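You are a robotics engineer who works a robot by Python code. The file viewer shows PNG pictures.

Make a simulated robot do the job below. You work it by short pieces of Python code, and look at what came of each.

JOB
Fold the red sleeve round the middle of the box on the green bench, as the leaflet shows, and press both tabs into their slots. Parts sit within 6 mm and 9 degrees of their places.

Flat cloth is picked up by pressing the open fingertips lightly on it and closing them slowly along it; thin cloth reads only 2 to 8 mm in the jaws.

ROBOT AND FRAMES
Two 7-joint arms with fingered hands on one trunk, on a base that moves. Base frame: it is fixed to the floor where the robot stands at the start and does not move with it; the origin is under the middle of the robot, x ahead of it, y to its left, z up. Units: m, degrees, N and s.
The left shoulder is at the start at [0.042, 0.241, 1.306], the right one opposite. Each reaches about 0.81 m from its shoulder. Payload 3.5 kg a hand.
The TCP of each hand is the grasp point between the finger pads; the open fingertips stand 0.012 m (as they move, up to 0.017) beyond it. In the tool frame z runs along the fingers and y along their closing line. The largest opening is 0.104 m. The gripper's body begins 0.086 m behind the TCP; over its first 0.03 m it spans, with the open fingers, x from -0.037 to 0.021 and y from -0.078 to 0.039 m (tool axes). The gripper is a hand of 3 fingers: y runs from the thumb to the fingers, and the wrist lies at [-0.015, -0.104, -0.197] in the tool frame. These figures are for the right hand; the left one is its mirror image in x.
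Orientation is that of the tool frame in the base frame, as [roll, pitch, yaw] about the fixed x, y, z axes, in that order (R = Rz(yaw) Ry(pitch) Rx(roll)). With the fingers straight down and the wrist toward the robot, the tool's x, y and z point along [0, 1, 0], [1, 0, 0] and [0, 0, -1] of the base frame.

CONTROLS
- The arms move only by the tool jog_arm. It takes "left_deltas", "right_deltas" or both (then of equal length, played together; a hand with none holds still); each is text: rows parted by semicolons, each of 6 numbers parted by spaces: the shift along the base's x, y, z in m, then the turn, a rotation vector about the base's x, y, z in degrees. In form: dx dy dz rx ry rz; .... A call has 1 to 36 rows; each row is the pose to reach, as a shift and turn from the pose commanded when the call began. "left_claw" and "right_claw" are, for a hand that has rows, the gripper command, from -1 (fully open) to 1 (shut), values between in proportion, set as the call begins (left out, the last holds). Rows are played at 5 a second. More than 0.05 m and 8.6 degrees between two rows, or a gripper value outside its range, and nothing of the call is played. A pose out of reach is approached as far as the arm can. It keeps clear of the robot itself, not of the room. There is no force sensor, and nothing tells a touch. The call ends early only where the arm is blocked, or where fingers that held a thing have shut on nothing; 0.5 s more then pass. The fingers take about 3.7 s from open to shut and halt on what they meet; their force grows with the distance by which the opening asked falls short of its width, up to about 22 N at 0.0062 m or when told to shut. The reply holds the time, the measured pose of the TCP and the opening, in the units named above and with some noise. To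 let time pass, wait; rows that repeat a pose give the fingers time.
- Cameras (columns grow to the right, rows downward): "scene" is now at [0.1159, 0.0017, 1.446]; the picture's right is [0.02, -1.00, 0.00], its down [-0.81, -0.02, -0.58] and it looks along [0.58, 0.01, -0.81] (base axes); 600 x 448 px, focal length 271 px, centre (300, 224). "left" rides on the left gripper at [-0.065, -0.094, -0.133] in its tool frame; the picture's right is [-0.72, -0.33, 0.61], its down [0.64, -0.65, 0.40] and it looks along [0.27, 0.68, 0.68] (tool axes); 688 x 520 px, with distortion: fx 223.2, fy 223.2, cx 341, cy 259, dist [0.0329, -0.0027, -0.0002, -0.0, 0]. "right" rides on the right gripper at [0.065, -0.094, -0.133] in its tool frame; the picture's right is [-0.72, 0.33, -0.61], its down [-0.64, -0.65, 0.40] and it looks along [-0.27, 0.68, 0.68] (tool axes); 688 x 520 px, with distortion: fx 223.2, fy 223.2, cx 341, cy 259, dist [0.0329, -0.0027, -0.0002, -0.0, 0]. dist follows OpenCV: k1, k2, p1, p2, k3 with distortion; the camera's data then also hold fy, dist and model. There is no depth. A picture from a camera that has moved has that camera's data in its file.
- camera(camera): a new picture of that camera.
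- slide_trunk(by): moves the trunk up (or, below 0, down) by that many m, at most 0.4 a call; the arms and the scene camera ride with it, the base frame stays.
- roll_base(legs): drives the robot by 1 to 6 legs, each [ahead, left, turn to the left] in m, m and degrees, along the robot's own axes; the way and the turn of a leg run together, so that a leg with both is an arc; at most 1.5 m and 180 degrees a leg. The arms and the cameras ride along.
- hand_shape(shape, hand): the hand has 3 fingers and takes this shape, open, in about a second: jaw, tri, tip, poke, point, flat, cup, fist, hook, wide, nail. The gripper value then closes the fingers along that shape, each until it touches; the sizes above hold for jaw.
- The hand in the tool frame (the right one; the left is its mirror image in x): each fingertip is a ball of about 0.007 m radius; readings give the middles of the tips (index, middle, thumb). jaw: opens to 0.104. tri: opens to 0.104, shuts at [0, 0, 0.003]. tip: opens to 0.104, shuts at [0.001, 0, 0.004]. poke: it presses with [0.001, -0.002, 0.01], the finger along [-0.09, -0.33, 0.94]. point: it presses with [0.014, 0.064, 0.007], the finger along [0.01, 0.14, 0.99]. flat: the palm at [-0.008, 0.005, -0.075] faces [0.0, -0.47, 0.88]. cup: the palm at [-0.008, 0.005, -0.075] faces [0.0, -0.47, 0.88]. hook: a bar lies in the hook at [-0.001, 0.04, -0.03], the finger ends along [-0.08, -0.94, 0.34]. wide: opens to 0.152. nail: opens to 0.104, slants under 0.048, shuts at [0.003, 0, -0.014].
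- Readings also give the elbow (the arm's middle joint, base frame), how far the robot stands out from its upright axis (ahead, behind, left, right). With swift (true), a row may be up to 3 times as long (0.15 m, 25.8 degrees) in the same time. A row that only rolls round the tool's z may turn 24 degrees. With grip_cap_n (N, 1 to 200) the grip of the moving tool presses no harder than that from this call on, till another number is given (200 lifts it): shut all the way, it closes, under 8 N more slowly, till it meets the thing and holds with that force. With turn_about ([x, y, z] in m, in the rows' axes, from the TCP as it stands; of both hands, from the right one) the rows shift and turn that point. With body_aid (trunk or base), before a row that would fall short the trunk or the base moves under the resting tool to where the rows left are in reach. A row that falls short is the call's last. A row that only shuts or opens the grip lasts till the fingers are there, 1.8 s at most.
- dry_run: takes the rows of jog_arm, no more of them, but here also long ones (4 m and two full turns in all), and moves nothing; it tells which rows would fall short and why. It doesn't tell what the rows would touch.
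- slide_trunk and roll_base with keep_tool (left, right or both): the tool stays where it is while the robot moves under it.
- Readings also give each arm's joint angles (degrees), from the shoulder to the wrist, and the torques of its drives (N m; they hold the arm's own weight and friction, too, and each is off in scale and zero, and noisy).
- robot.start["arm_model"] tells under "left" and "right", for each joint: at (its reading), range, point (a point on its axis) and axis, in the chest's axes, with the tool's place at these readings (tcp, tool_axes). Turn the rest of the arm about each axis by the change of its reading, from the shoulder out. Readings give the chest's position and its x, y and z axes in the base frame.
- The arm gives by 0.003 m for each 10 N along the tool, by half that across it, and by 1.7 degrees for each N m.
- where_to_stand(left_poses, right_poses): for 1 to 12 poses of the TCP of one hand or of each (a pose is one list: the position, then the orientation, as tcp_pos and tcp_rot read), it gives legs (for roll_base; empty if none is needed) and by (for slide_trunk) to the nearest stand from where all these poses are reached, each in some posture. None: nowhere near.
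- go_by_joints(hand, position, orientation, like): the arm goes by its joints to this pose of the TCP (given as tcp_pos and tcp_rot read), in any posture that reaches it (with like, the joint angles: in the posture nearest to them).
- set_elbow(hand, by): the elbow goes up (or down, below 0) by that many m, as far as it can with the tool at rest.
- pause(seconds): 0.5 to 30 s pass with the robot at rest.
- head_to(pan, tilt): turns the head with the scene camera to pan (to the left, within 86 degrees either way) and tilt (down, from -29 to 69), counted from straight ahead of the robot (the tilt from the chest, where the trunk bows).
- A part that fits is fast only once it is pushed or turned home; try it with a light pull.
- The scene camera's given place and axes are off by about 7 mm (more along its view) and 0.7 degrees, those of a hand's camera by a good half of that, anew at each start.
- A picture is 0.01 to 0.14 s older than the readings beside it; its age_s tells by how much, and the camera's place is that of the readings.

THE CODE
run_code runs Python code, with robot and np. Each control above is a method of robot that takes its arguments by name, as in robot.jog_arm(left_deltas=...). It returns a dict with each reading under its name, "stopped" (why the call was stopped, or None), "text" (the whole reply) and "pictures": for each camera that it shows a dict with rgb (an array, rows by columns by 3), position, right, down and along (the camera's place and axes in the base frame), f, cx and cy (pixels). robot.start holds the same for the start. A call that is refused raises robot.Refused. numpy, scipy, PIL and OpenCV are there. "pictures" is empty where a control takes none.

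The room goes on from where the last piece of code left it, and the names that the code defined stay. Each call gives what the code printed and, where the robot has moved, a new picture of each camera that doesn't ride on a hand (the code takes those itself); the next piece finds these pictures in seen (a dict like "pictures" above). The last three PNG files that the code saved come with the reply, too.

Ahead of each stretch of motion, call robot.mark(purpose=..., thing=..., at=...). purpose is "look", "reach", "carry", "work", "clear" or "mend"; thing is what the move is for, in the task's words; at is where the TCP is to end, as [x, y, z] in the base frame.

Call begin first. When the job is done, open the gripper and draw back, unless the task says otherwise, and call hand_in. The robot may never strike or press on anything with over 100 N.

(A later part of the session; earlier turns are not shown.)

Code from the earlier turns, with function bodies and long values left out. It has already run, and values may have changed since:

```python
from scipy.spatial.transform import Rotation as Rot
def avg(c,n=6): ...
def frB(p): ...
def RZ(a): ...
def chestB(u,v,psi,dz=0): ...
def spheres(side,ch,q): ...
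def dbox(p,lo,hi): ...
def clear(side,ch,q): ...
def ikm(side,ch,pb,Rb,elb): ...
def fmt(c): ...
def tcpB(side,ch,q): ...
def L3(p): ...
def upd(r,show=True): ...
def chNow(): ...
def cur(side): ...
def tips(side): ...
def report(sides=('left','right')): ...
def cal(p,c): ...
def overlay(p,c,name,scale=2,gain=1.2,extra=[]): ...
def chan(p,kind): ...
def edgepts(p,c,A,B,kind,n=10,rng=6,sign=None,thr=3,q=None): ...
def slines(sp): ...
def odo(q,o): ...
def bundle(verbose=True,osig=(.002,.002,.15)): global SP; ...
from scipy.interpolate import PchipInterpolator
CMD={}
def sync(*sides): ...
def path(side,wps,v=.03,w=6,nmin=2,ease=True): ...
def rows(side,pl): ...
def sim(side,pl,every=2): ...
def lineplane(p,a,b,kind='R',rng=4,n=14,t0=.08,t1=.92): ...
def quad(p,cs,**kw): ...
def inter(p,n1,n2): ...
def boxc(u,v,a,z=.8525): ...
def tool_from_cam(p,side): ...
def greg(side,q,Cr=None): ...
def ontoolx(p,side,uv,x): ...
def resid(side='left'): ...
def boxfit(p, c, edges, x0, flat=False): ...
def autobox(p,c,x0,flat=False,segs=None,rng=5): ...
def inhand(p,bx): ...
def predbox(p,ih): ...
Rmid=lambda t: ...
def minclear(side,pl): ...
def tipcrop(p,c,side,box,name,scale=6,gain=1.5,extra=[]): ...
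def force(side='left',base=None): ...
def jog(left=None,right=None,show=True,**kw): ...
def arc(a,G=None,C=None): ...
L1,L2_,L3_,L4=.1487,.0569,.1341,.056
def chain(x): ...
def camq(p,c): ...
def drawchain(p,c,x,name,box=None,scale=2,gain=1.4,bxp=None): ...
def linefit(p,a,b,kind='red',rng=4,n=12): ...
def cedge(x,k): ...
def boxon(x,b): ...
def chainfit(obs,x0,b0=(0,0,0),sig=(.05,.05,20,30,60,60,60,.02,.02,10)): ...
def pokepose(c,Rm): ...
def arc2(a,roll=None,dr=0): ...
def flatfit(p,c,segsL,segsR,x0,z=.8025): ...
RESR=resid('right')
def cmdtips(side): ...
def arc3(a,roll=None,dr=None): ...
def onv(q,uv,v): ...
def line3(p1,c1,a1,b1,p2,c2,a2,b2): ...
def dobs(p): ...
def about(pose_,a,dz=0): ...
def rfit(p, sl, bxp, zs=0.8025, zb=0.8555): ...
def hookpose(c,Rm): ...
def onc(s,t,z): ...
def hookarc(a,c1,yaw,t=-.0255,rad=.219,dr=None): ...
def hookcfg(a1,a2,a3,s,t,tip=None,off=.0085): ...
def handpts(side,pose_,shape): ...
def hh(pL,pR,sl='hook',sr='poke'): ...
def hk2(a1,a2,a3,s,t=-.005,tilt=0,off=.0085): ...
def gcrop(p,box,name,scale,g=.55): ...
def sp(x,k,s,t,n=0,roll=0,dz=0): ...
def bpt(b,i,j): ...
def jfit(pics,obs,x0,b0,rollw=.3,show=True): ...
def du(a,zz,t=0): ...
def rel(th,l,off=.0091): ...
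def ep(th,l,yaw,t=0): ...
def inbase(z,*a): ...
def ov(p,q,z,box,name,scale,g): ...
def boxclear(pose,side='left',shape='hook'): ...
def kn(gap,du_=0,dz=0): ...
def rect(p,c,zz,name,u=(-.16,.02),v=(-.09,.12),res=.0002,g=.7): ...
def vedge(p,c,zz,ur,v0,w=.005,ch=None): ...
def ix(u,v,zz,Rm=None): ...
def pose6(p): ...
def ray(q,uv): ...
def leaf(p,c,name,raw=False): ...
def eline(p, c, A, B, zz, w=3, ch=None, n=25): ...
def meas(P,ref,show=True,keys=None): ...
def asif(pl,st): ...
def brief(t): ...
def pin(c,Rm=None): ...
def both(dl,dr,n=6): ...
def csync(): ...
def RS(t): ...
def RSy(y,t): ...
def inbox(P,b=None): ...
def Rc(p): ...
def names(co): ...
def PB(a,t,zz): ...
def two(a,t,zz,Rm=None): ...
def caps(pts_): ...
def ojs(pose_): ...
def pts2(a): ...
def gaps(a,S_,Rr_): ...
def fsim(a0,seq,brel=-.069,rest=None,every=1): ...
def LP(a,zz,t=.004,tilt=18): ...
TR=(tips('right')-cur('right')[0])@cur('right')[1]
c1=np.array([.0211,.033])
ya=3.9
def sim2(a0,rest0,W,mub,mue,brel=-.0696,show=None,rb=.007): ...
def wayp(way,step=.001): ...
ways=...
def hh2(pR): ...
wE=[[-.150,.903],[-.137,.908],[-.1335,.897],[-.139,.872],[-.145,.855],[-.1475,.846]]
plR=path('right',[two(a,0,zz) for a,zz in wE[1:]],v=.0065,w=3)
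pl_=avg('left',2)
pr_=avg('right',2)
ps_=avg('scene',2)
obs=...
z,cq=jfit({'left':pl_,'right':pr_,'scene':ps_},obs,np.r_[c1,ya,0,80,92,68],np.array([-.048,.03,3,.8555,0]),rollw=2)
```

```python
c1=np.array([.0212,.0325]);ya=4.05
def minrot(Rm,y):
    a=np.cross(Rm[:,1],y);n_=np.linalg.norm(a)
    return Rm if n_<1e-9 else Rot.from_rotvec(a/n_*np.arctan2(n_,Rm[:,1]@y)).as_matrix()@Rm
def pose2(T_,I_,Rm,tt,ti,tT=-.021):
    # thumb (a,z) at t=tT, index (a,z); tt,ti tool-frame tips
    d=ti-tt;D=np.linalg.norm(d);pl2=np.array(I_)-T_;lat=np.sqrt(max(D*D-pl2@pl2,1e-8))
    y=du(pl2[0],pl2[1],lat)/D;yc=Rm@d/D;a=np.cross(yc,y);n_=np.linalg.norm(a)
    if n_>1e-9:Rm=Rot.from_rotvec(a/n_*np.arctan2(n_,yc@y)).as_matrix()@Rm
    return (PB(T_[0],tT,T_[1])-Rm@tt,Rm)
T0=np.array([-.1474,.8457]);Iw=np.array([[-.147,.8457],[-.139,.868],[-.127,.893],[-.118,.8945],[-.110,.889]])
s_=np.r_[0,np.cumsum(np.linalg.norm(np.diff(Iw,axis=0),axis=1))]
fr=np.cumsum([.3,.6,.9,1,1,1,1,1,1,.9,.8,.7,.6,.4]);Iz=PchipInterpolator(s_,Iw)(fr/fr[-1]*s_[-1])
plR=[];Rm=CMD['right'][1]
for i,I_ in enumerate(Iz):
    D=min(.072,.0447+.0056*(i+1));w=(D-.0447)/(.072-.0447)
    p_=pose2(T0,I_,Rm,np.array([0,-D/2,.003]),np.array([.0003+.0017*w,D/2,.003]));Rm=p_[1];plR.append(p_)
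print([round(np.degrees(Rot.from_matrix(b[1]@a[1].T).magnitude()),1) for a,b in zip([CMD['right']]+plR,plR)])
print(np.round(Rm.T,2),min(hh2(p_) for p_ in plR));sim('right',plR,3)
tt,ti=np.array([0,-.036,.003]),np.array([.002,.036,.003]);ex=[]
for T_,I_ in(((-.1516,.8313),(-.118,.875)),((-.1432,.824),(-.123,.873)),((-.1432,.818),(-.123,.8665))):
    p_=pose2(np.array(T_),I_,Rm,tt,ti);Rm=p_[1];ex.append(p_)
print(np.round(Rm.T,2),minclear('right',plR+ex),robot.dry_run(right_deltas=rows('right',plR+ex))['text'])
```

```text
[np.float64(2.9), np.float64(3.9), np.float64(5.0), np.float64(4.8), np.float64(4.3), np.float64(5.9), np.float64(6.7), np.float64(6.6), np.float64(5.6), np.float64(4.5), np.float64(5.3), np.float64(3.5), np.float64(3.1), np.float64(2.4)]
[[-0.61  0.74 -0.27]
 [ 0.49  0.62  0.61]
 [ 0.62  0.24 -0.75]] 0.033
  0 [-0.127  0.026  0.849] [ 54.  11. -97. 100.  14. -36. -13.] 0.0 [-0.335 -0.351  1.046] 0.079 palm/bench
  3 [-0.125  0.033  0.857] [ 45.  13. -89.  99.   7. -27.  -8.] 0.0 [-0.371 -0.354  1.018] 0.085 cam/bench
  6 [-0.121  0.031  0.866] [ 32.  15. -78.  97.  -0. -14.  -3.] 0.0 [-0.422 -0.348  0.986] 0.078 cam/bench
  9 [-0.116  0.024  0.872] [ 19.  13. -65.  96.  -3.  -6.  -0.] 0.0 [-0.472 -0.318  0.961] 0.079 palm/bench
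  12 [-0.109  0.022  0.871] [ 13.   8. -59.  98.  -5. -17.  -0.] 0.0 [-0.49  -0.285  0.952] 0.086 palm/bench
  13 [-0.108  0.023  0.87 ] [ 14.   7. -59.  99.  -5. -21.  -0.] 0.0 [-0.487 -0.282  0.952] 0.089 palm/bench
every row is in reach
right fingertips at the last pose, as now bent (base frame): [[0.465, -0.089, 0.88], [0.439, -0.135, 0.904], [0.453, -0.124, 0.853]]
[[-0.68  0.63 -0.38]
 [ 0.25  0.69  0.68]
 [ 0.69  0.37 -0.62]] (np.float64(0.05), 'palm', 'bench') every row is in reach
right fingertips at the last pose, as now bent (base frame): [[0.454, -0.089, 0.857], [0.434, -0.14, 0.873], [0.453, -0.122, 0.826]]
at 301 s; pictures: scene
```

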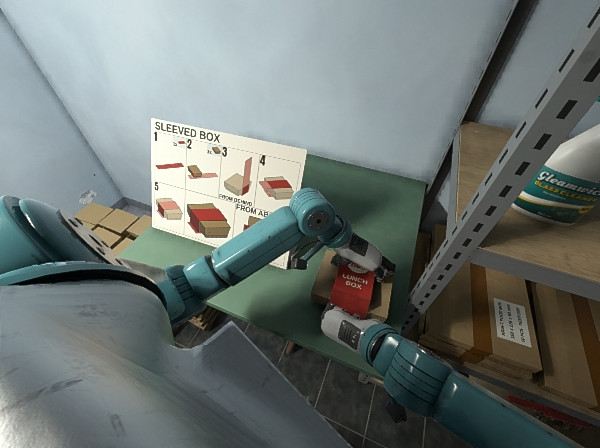

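```python
jog(right=plR,right_claw=-.125);print(force('left'),force('right',RESR));print((tips('right')-np.r_[c1,0])@RZ(ya));print(tips('left'))
pl_=avg('left',1); pr_=avg('right',1); ps_=avg('scene',2)
gcrop(pl_,(280,120,640,490),'l.png',2.7,0.7)
gcrop(pr_,(220,200,480,470),'r.png',3.6,0.6)
gcrop(ps_,(295,220,415,330),'s.png',7,0.8)
```

```text
t 305.9 base [-0.5129 -0.0063] -18.8 chest [-0.4786 -0.0186  1.2516]
right tcp [-0.1085  0.0206  0.8697] y [0.491 0.619 0.613] z [ 0.623  0.242 -0.744] w 0.0594 
   q [12.9, 6.8, -58.5, 98.8, -4.0, -20.6, -1.6] tau [4.37, -4.39, 1.38, 5.78, -0.03, 0.96, 0.06] 
   elbow [-0.4908 -0.2804  0.9513] 0.088 palm/bench tips [[-0.0891, 0.0443, 0.8885], [-0.1349, 0.0007, 0.9038], [-0.125, -0.0021, 0.8442]]
[-0.2  0.2  9.2] [-1.8 -1.8  0.5]
[[-0.1092  0.0196  0.8885]
 [-0.158  -0.0207  0.9038]
 [-0.1482 -0.0242  0.8442]]
[[-0.0231 -0.0236  0.8611]
 [-0.0082 -0.0332  0.8664]
 [-0.0273  0.0809  0.8648]]
at 308 s; pictures: scene, l.png, r.png, s.png
```

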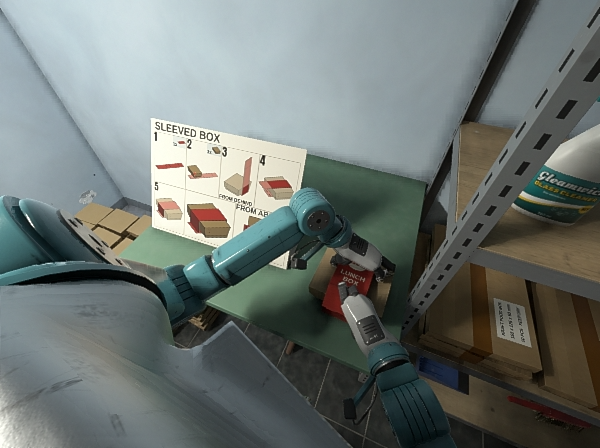

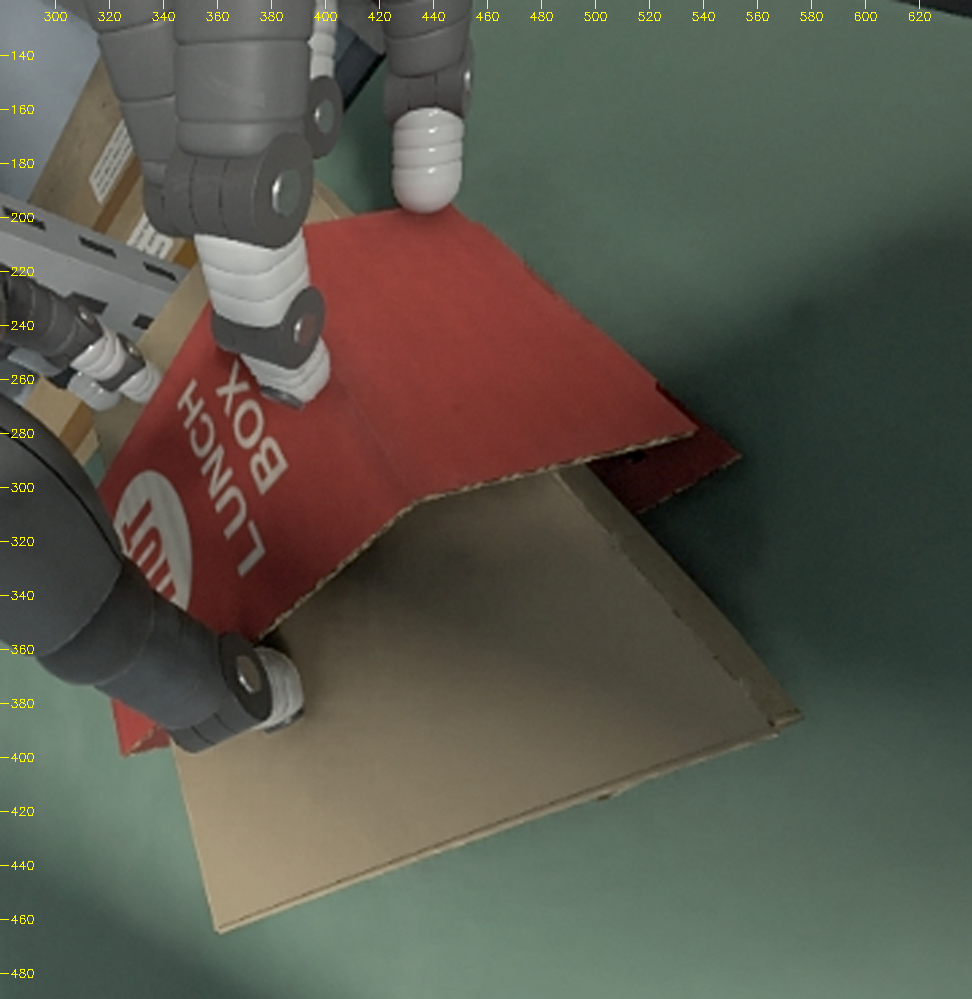

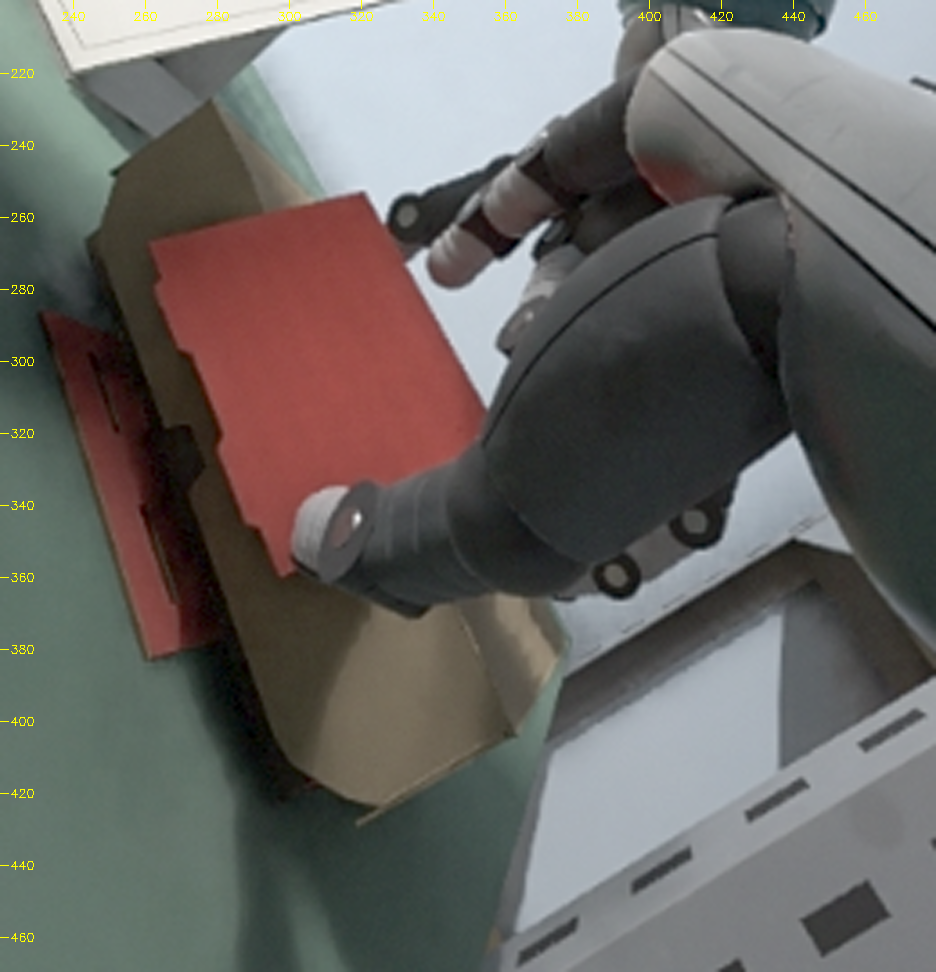

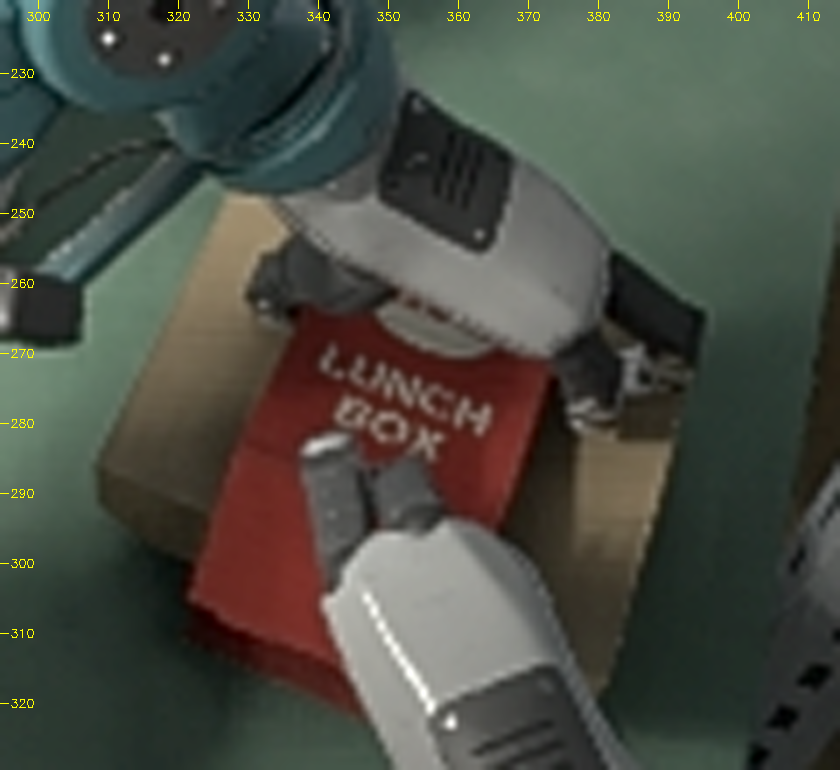

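```python
obs=[('left',('b',-1,1),(568,391)),('left',('b',1,1),(360,465.5)),('left',(3,0,.04),(434,305)),('left',(3,L4,.04),(537.5,279.5)),('left',(0,0,.04),(554.7,288.3)),('left',(2,0,.04),(325,399.5)),
('right',(0,0,.04),(231.5,286)),('right',(0,0,-.04),(260.5,383.3)),('right',('b',-1,-1),(362.5,404.5)),('right',('b',-1,1),(279,227.3)),('right',(3,0,.04),(320.5,253.5)),('right',(3,L4,-.04),(297.8,360)),('right',(3,L4,.04),(261.5,267.5)),
('scene',('b',-1,1),(308.3,286.5)),('scene',(3,0,.04),(329.7,282.3)),('scene',(3,L4,.04),(321.3,304.7))]
z,cq=jfit({'left':pl_,'right':pr_,'scene':ps_},obs,np.r_[c1,-2,0,78,92,70],np.array([-.048,.03,-2,.8555,0]),rollw=2)
print('c3',inbase(z,3,0,0)-[L1,0,0],'end',inbase(z,3,L4,0)-[L1,0,0],(tips('right')-np.r_[z[:2],0])@RZ(z[2]),(tips('left')-np.r_[z[:2],0])@RZ(z[2]))
```

```text
sleeve [ 0.0252  0.0317 -2.4046  0.416  73.5171 97.4372 63.8059  0.6297] total 234.8 box [-0.0426  0.0337 -1.7049  0.8551  0.9995] cams [-0.0004 -0.0001 -0.0011 -0.0645  0.122  -0.0885  0.0006 -0.0001  0.0006 -0.1566 -0.1264 -0.0166 -0.0002  0.0001 -0.0001  0.0042  0.1638  0.0483]
res [[0.0, 0.0], [-0.2, 0.1], [0.2, 0.1], [-0.2, -0.2], [-0.0, 0.1], [0.3, -0.2], [-0.3, 0.0], [0.1, -0.5], [0.2, 0.3], [-0.4, -0.1], [-0.2, 0.4], [0.2, -0.1], [0.3, 0.1], [-0.1, -0.7], [-0.6, 0.6], [0.6, 0.2]]
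box rel (ideal -0.0676,0) [-0.0678 -0.0009] c3 [-0.0916  0.0358  0.8778] end [-0.1235  0.0376  0.8318] slot [-0.1099  0.0374  0.802 ]
c3 [-0.1163 -0.      0.0756] end [-0.1486 -0.      0.0299] [[-0.1147  0.0078  0.8885]
 [-0.1586 -0.0377  0.9038]
 [-0.1486 -0.0401  0.8442]] [[-0.0459 -0.0573  0.8611]
 [-0.0307 -0.0663  0.8664]
 [-0.0544  0.0469  0.8648]]
at 308 s; pictures: none, as the robot has not moved
```

```python
c1=z[:2].copy();ya=z[2]
TR=(tips('right')-cur('right')[0])@cur('right')[1];tt,ti=TR[2],TR[0]
def seq2(K,v=.005):
    K=np.array(K);s_=np.r_[0,np.cumsum(np.maximum(np.linalg.norm(np.diff(K[:,:3],axis=0),axis=1),np.linalg.norm(np.diff(K[:,3:],axis=0),axis=1)))]
    n=max(2,int(np.ceil(s_[-1]/v)));Z=PchipInterpolator(s_,K)(np.linspace(0,s_[-1],n+1)[1:]);Rm=CMD['right'][1];o=[]
    for k in Z:
        p_=pose2(k[:2],k[3:],Rm,tt,ti,tT=k[2]);Rm=p_[1];o.append(p_)
    return o
plR=seq2([[-.1486,.8452,-.038,-.1147,.889],[-.150,.848,-.022,-.108,.8875],[-.1462,.842,-.021,-.114,.886],[-.1447,.8336,-.021,-.119,.881],[-.1454,.8225,-.021,-.121,.8710]])
print(len(plR),minclear('right',plR),min(hh2(p_) for p_ in plR))
jog(right=plR);print(force('left'),force('right',RESR));print((tips('right')-np.r_[c1,0])@RZ(ya));print(tips('left'))
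pl_=avg('left',1); pr_=avg('right',1); ps_=avg('scene',1)
gcrop(pl_,(280,120,640,490),'l.png',2.7,0.7)
gcrop(pr_,(220,200,480,470),'r.png',3.6,0.6)
gcrop(ps_,(295,220,415,330),'s.png',7,0.8)
```

```text
9 (np.float64(0.06), 'palm', 'bench') 0.023
t 312.6 base [-0.5129 -0.0063] -18.8 chest [-0.4786 -0.0186  1.2516]
right tcp [-0.1081  0.0392  0.8497] y [0.362 0.646 0.672] z [ 0.664  0.327 -0.672] w 0.0594 
   q [15.8, 7.0, -62.2, 89.1, -2.9, -5.7, -2.8] tau [4.95, -4.38, 2.2, 5.47, -0.08, 0.77, 0.0] 
   elbow [-0.4771 -0.2829  0.9498] 0.059 palm/bench tips [[-0.0924, 0.0646, 0.8723], [-0.1356, 0.0156, 0.8806], [-0.1201, 0.0168, 0.8233]]
[ 1.  -0.9  7.8] [-3.6 -2.3  1.4]
[[-0.1188  0.0279  0.8723]
 [-0.1599 -0.0229  0.8806]
 [-0.1445 -0.021   0.8233]]
[[-0.0242 -0.0249  0.8605]
 [-0.008  -0.0334  0.8664]
 [-0.0275  0.0783  0.8637]]
at 315 s; pictures: scene, l.png, r.png, s.png
```

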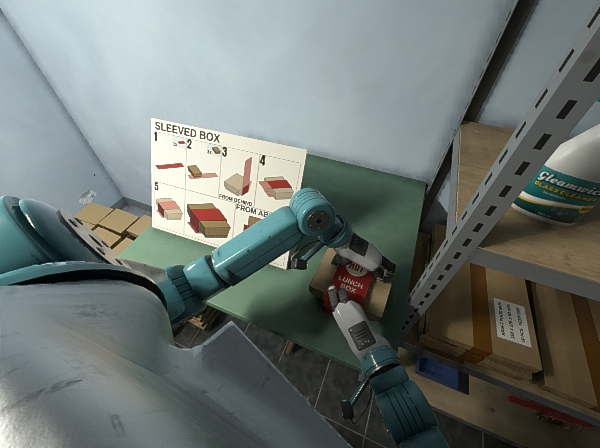

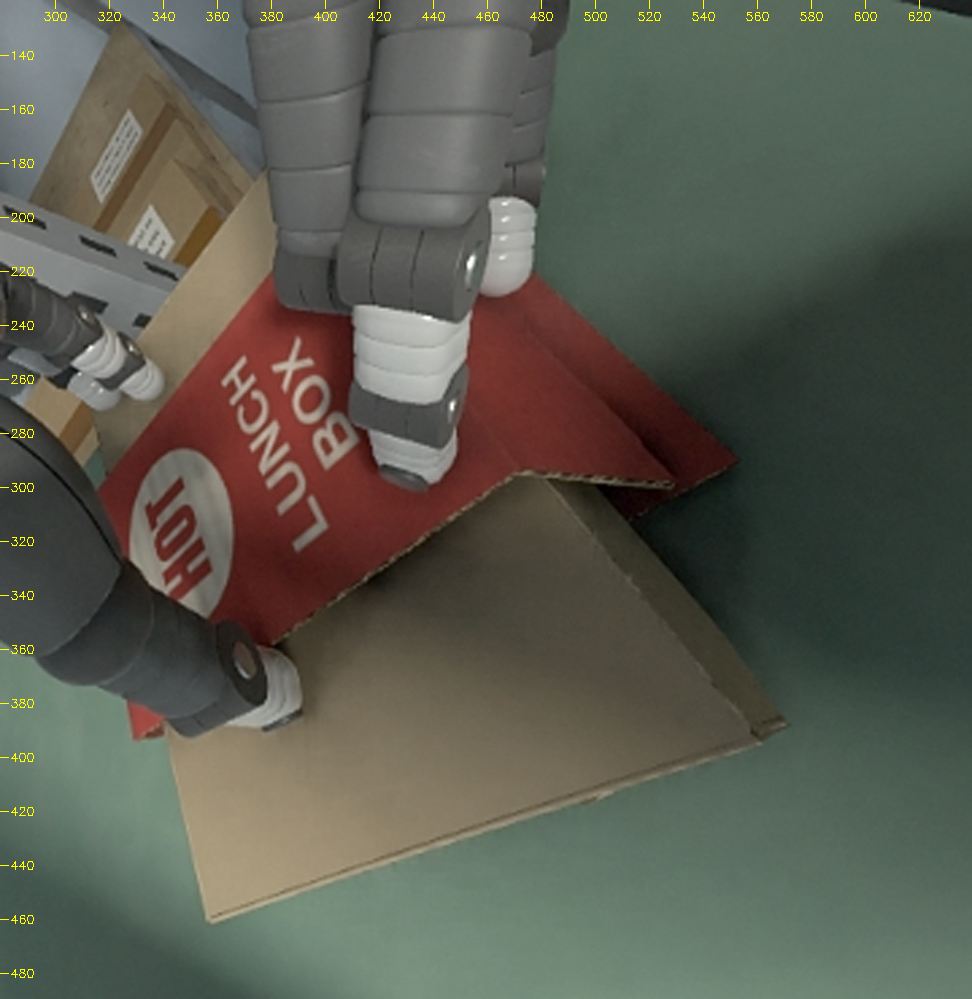

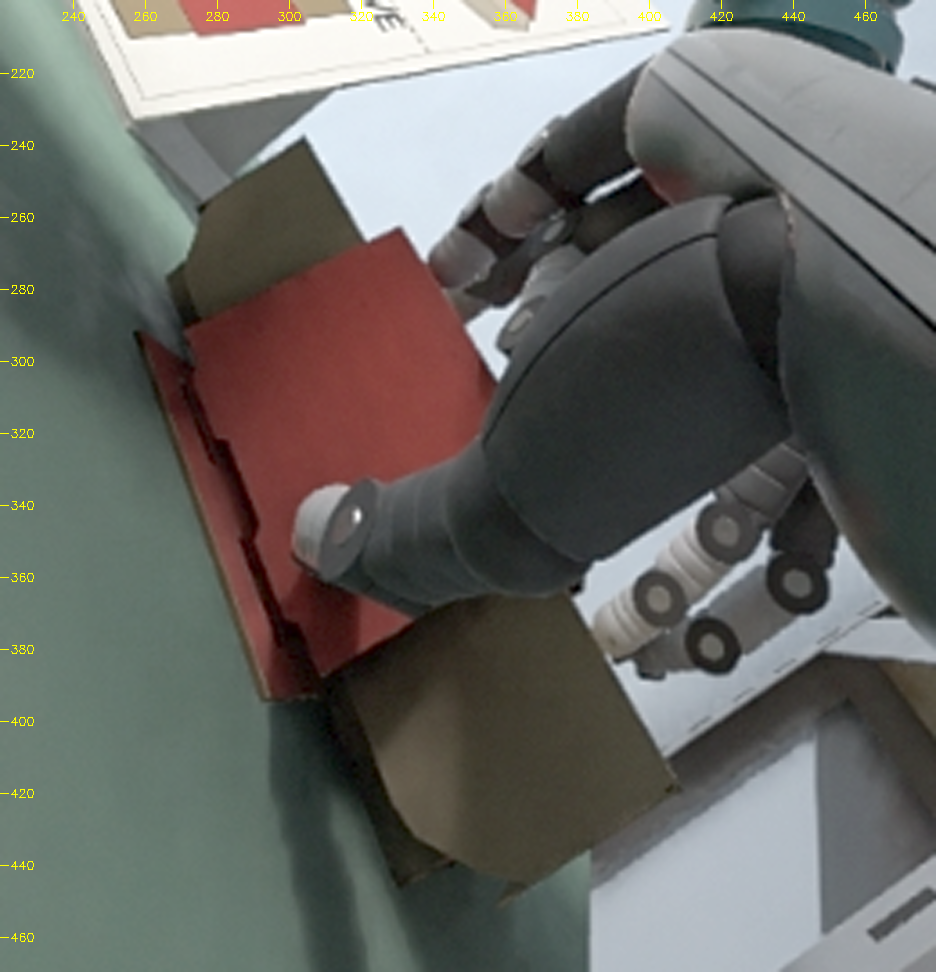

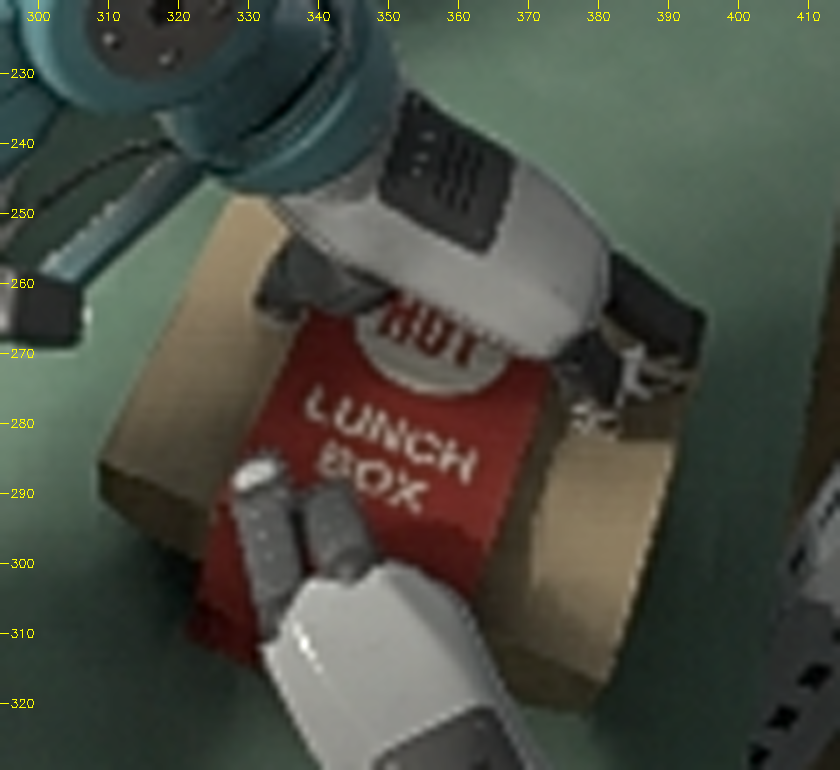

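```python
obs=[('left',('b',-1,1),(561.5,393.5)),('left',('b',1,1),(356.5,461.5)),('left',(3,0,.04),(472,295.3)),('left',(3,L4,.04),(529,299.3)),('left',(0,0,.04),(553.5,290)),('left',(2,0,.04),(329.5,393.5)),
('right',(0,0,.04),(257.8,291.5)),('right',(0,0,-.04),(293.3,394.5)),('right',('b',-1,-1),(408,419)),('right',('b',-1,1),(304.3,237.5)),('right',(3,0,.04),(330.7,262.7)),('right',(3,L4,-.04),(309,388.3)),('right',(3,L4,.04),(271,290.5)),
('scene',('b',-1,1),(308.5,285.7)),('scene',('b',-1,-1),(382,317.3))]
z,cq=jfit({'left':pl_,'right':pr_,'scene':ps_},obs,np.r_[c1,-3,0,86,92,85],np.array([-.042,.033,-2,.8555,0]),rollw=2)
print('c3',inbase(z,3,0,0)-[L1,0,0],'end',inbase(z,3,L4,0)-[L1,0,0],(tips('right')-np.r_[z[:2],0])@RZ(z[2]),(tips('left')-np.r_[z[:2],0])@RZ(z[2]))
gcrop(pr_,(245,280,335,405),'r.png',8,0.55)
gcrop(pl_,(450,210,570,330),'l.png',8,0.6)
```

```text
sleeve [ 0.0253  0.0313 -2.6248  0.4161 85.0142 92.5615 83.6659  0.2828] total 261.2 box [-0.0419  0.0331 -2.4784  0.8553  0.6141] cams [-0.0003 -0.     -0.     -0.0482  0.479   0.0946  0.0004 -0.0001  0.0009 -0.1957 -0.3061 -0.126  -0.0001  0.0001  0.      0.0852  0.1277  0.0016]
res [[-0.2, 0.3], [0.2, 0.1], [-0.2, -0.4], [0.4, -0.0], [-0.2, -0.1], [0.3, -0.0], [-0.5, -0.3], [0.1, -0.5], [0.4, 0.6], [-0.5, -0.6], [-0.5, 0.7], [0.1, -0.9], [0.5, 1.2], [-0.1, -0.2], [0.0, 0.2]]
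box rel (ideal -0.0676,0) [-0.0672 -0.0012] c3 [-0.1041  0.0369  0.8642] end [-0.1122  0.0375  0.8088] slot [-0.1098  0.0375  0.8018]
c3 [-0.129   0.      0.0624] end [-0.1376  0.      0.007 ] [[-0.1191  0.0279  0.8723]
 [-0.16   -0.023   0.8806]
 [-0.1446 -0.0211  0.8233]] [[-0.0469 -0.0584  0.8605]
 [-0.0303 -0.0661  0.8664]
 [-0.0549  0.0445  0.8637]]
at 315 s; pictures: r.png, l.png
```

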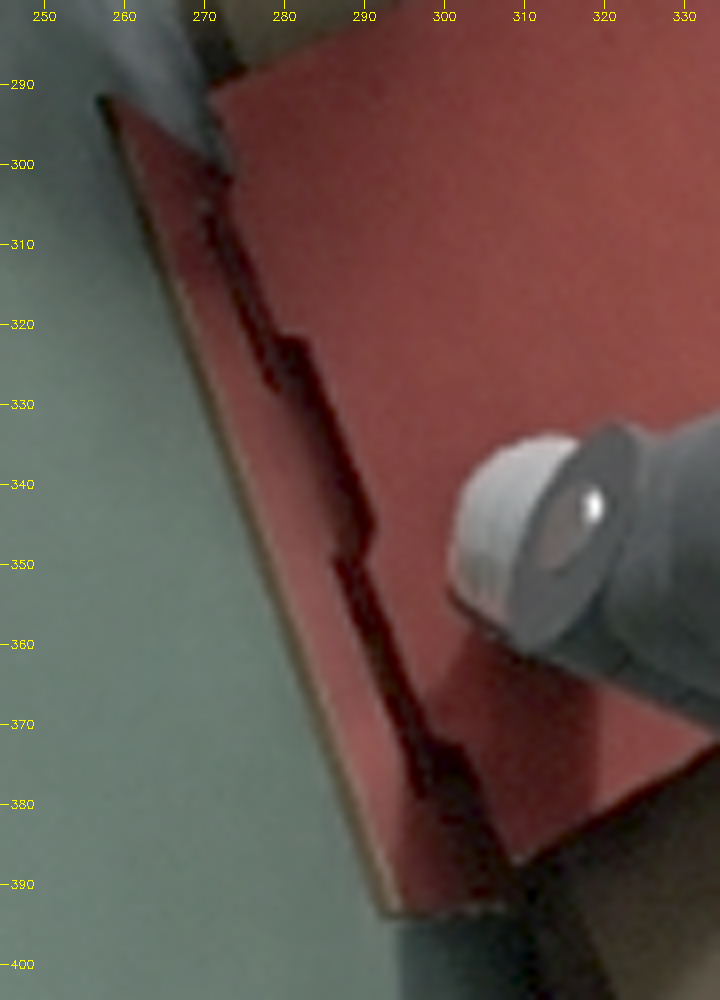

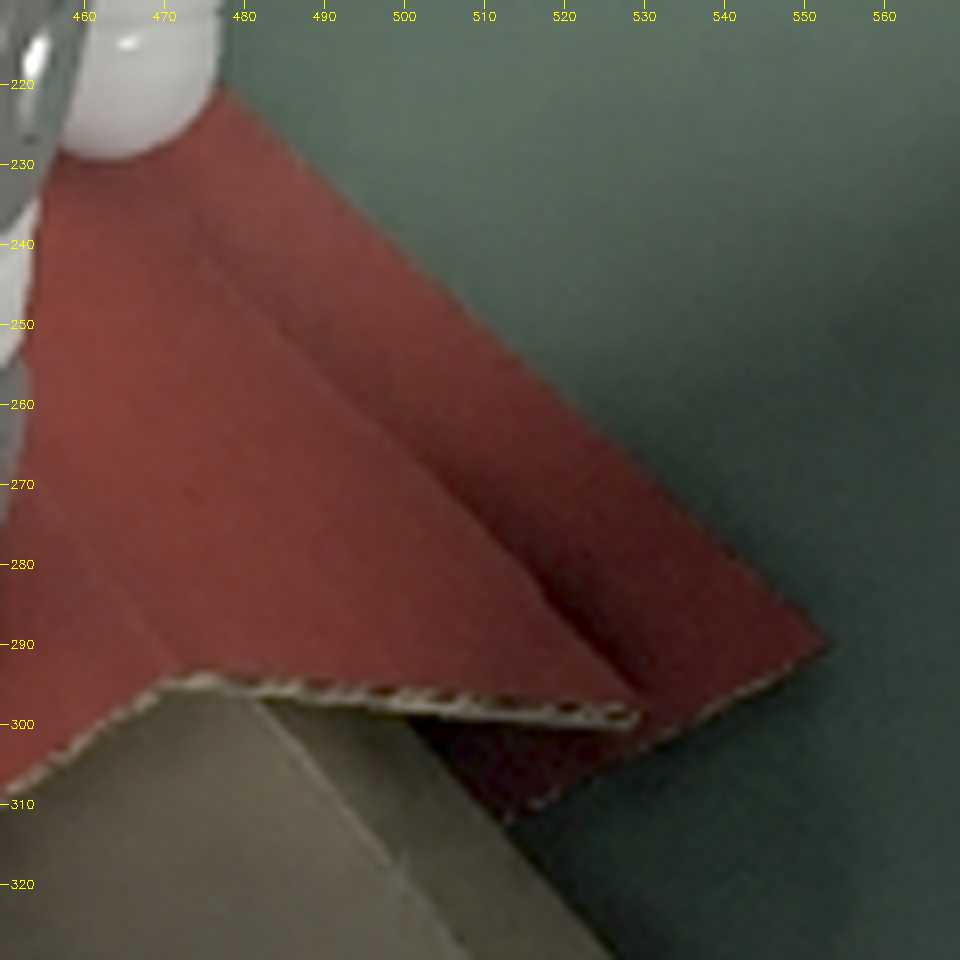

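```python
c1=z[:2].copy();ya=z[2]
p0,R0_=CMD['right'];q0,RL_=CMD['left']
plR=[(p0+du(-.0015,-.001),R0_),(p0+du(-.002,-.0032),R0_),(p0+du(-.002,-.0048),R0_),(p0+du(-.002,-.0050),R0_)]+[(p0+du(-.002-.0003*i,-.0050),R0_) for i in range(1,6)]
plL=[(q0,RL_)]*4+[(q0+du(-.0011*i,0),RL_) for i in range(1,6)]
robot.mark(purpose='work',thing='red sleeve',at=L3(frB(plR[-1][0])))
jog(left=plL,right=plR);print(force('left'),force('right',RESR));print((tips('right')-np.r_[c1,0])@RZ(ya));print((tips('left')-np.r_[c1,0])@RZ(ya))
pl_=avg('left',1); pr_=avg('right',1); ps_=avg('scene',1)
gcrop(pl_,(310,190,600,480),'l.png',3.5,0.7)
gcrop(pr_,(240,220,440,460),'r.png',4.2,0.6)
gcrop(ps_,(295,220,415,330),'s.png',7,0.8)
```

```text
t 317.7 base [-0.5129 -0.0063] -18.8 chest [-0.4784 -0.0186  1.2516]
left tcp [-0.0267  0.0253  0.8666] y [ 0.063 -0.998  0.01 ] z [ 0.284  0.008 -0.959] w 0.0906 
   q [12.5, 25.2, -13.6, 113.0, 44.4, -74.4, -49.0] tau [3.67, 3.17, 0.54, 2.28, 0.27, -0.7, -0.05] 
   elbow [-0.2859  0.2979  0.978 ] 0.086 palm/post tips [[-0.0278, -0.0266, 0.862], [-0.0118, -0.0334, 0.8662], [-0.0308, 0.0796, 0.8636]]
right tcp [-0.1113  0.0406  0.8452] y [0.362 0.645 0.673] z [ 0.665  0.327 -0.671] w 0.0597 
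   q [14.9, 6.9, -62.0, 88.8, -3.4, -5.0, -3.2] tau [4.65, -3.62, 1.18, 4.93, 0.05, 0.68, 0.07] 
   elbow [-0.48   -0.2815  0.9516] 0.055 palm/bench tips [[-0.0956, 0.066, 0.8678], [-0.1389, 0.0171, 0.876], [-0.123, 0.0167, 0.8178]]
[ 2.8 -0.5  7.2] [-2.3 -2.4  2.3]
[[-0.1224  0.0292  0.8678]
 [-0.1633 -0.0217  0.876 ]
 [-0.1475 -0.0213  0.8178]]
[[-0.0503 -0.0603  0.862 ]
 [-0.0341 -0.0663  0.8662]
 [-0.0582  0.0457  0.8636]]
at 320 s; pictures: scene, l.png, r.png, s.png
```

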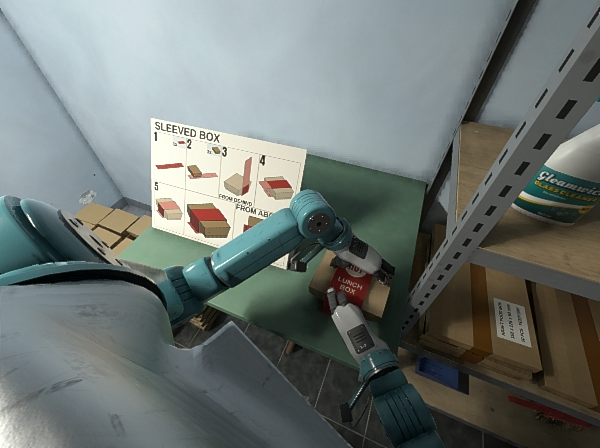

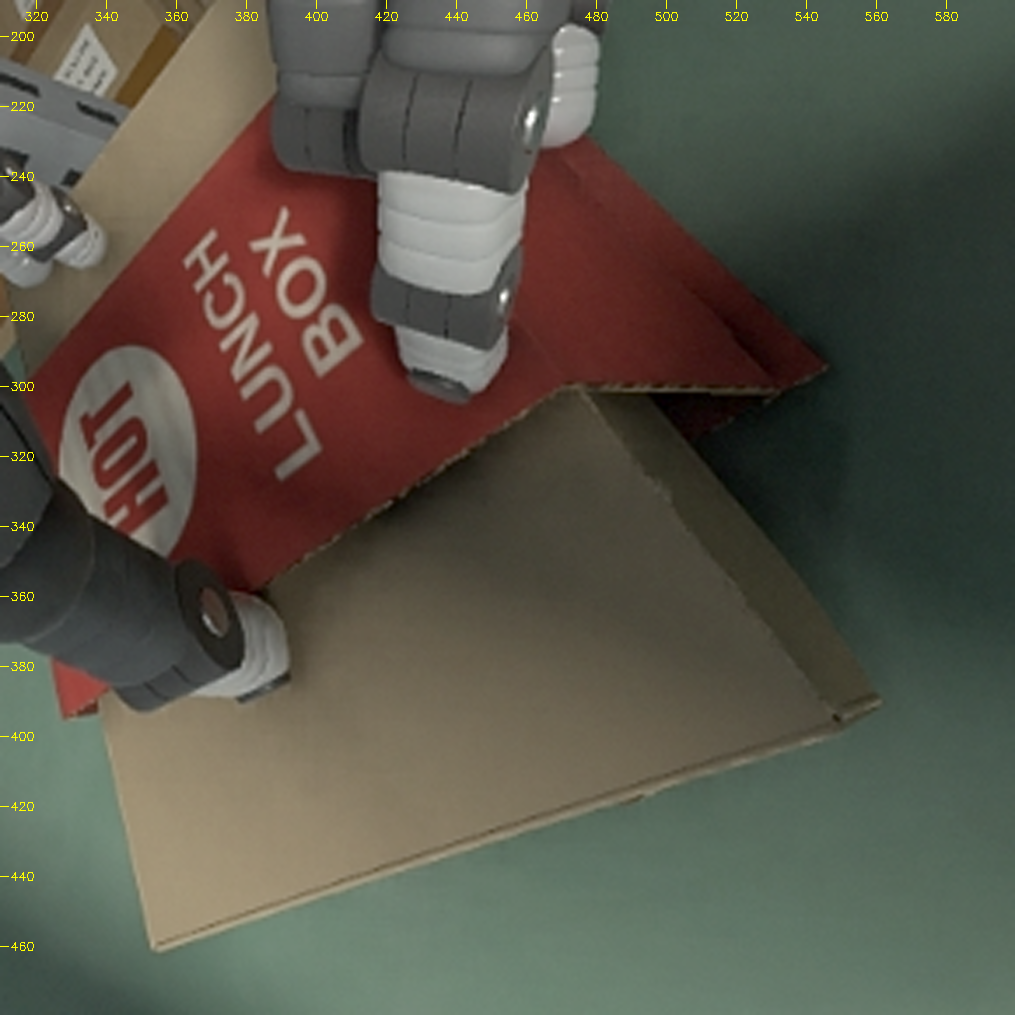

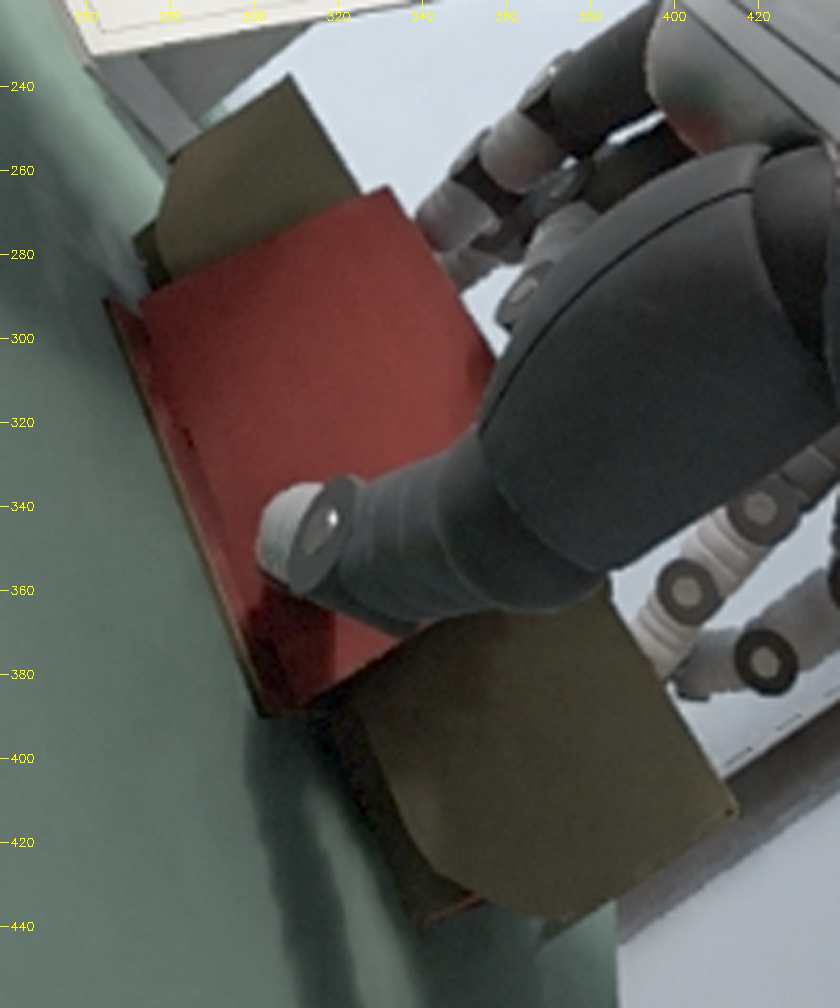

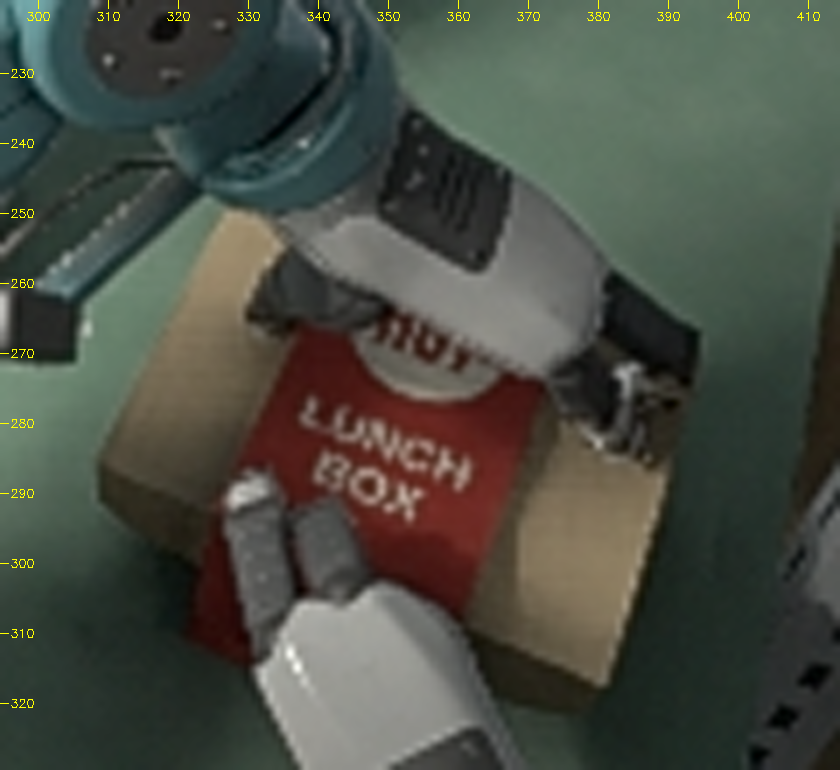

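```python
obs=[('left',('b',-1,1),(552,397.5)),('left',('b',1,1),(353.5,461.5)),('left',(3,0,.04),(472,300.5)),('left',(3,L4,.04),(531,301.5)),('left',(0,0,.04),(546.7,294.5)),('left',(2,0,.04),(327.7,395)),
('right',(0,0,.04),(264.7,290.5)),('right',(0,0,-.04),(301.5,390)),('right',('b',-1,-1),(415.5,413)),('right',('b',-1,1),(308.3,236.8)),('right',(3,0,.04),(331.3,263.7)),('right',(3,L4,-.04),(311,388.3)),('right',(3,L4,.04),(272.3,291.5)),
('scene',('b',-1,1),(308.3,285.7)),('scene',('b',-1,-1),(381.5,317.7))]
z,cq=jfit({'left':pl_,'right':pr_,'scene':ps_},obs,np.r_[c1,-3,0,86,92,80],np.array([-.042,.033,-2,.8555,0]),rollw=2)
print('c3',inbase(z,3,0,0)-[L1,0,0],'end',inbase(z,3,L4,0)-[L1,0,0],(tips('right')-np.r_[z[:2],0])@RZ(z[2]),(tips('left')-np.r_[z[:2],0])@RZ(z[2]))
```

```text
sleeve [ 0.025   0.0305 -2.6049  0.4976 86.0699 93.3072 79.8174  0.2168] total 259.2 box [-0.043   0.0321 -2.6991  0.8557  0.2771] cams [ 0.      0.0003 -0.     -0.162   0.3996  0.1059  0.0002 -0.0003  0.0019  0.0783 -0.2806 -0.174  -0.0002 -0.      0.0001 -0.0414  0.1074  0.0126]
res [[-0.0, 0.5], [0.2, 0.1], [-0.2, -0.5], [-0.2, -0.1], [0.0, -0.0], [0.3, -0.1], [-0.4, -0.2], [0.8, -0.1], [0.5, 0.7], [-0.0, -0.1], [-0.5, 0.8], [-0.3, -1.3], [-0.0, 0.3], [-0.2, -0.0], [0.2, 0.1]]
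box rel (ideal -0.0676,0) [-0.068  -0.0015] c3 [-0.1056  0.0363  0.86  ] end [-0.1156  0.0369  0.8049] slot [-0.11    0.0367  0.8018]
c3 [-0.1302 -0.      0.0582] end [-0.1407  0.      0.0032] [[-0.1221  0.03    0.8678]
 [-0.1631 -0.0209  0.876 ]
 [-0.1472 -0.0205  0.8178]] [[-0.0501 -0.0595  0.862 ]
 [-0.0339 -0.0655  0.8662]
 [-0.058   0.0465  0.8636]]
at 320 s; pictures: none, as the robot has not moved
```

```python
p0,R0_=CMD['right'];q0,RL_=CMD['left']
plR=[(p0+du(-.0004*i,-.0005),R0_) for i in range(1,4)]
plL=[(q0+du(-.0015*i,0),RL_) for i in range(1,4)]
jog(left=plL,right=plR);print(force('left'),force('right',RESR));print((tips('right')-np.r_[c1,0])@RZ(ya));print((tips('left')-np.r_[c1,0])@RZ(ya))
pl_=avg('left',1); pr_=avg('right',1); ps_=avg('scene',1)
gcrop(pl_,(310,190,600,480),'l.png',3.5,0.7)
gcrop(pr_,(240,220,440,460),'r.png',4.2,0.6)
gcrop(ps_,(295,220,415,330),'s.png',7,0.8)
```

```text
t 322.9 base [-0.5128 -0.0062] -18.8 chest [-0.4786 -0.0186  1.2516]
left tcp [-0.0308  0.0258  0.8658] y [ 0.064 -0.998  0.018] z [ 0.283  0.    -0.959] w 0.0888 
   q [11.5, 24.4, -12.8, 114.0, 43.9, -74.8, -49.4] tau [3.45, 4.0, 0.23, 1.74, -0.17, -1.1, -0.02] 
   elbow [-0.288   0.2956  0.9773] 0.087 palm/post tips [[-0.0315, -0.0234, 0.8606], [-0.0159, -0.0329, 0.8659], [-0.0349, 0.0796, 0.8624]]
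right tcp [-0.1128  0.0415  0.8456] y [0.359 0.644 0.676] z [ 0.667  0.329 -0.669] w 0.0514 
   q [14.4, 6.8, -61.8, 89.0, -3.6, -4.8, -3.4] tau [4.2, -2.96, 1.01, 3.61, 0.04, 0.18, 0.05] 
   elbow [-0.4825 -0.2817  0.9533] 0.056 palm/bench tips [[-0.0979, 0.0659, 0.8671], [-0.144, 0.0165, 0.8806], [-0.1221, 0.0231, 0.8229]]
[ 2.9 -2.4  8.1] [-4.  -3.4  5.3]
[[-0.1247  0.0289  0.8671]
 [-0.1684 -0.0225  0.8806]
 [-0.1468 -0.0149  0.8229]]
[[-0.0542 -0.0572  0.8606]
 [-0.0382 -0.066   0.8659]
 [-0.0623  0.0455  0.8624]]
at 325 s; pictures: scene, l.png, r.png, s.png
```

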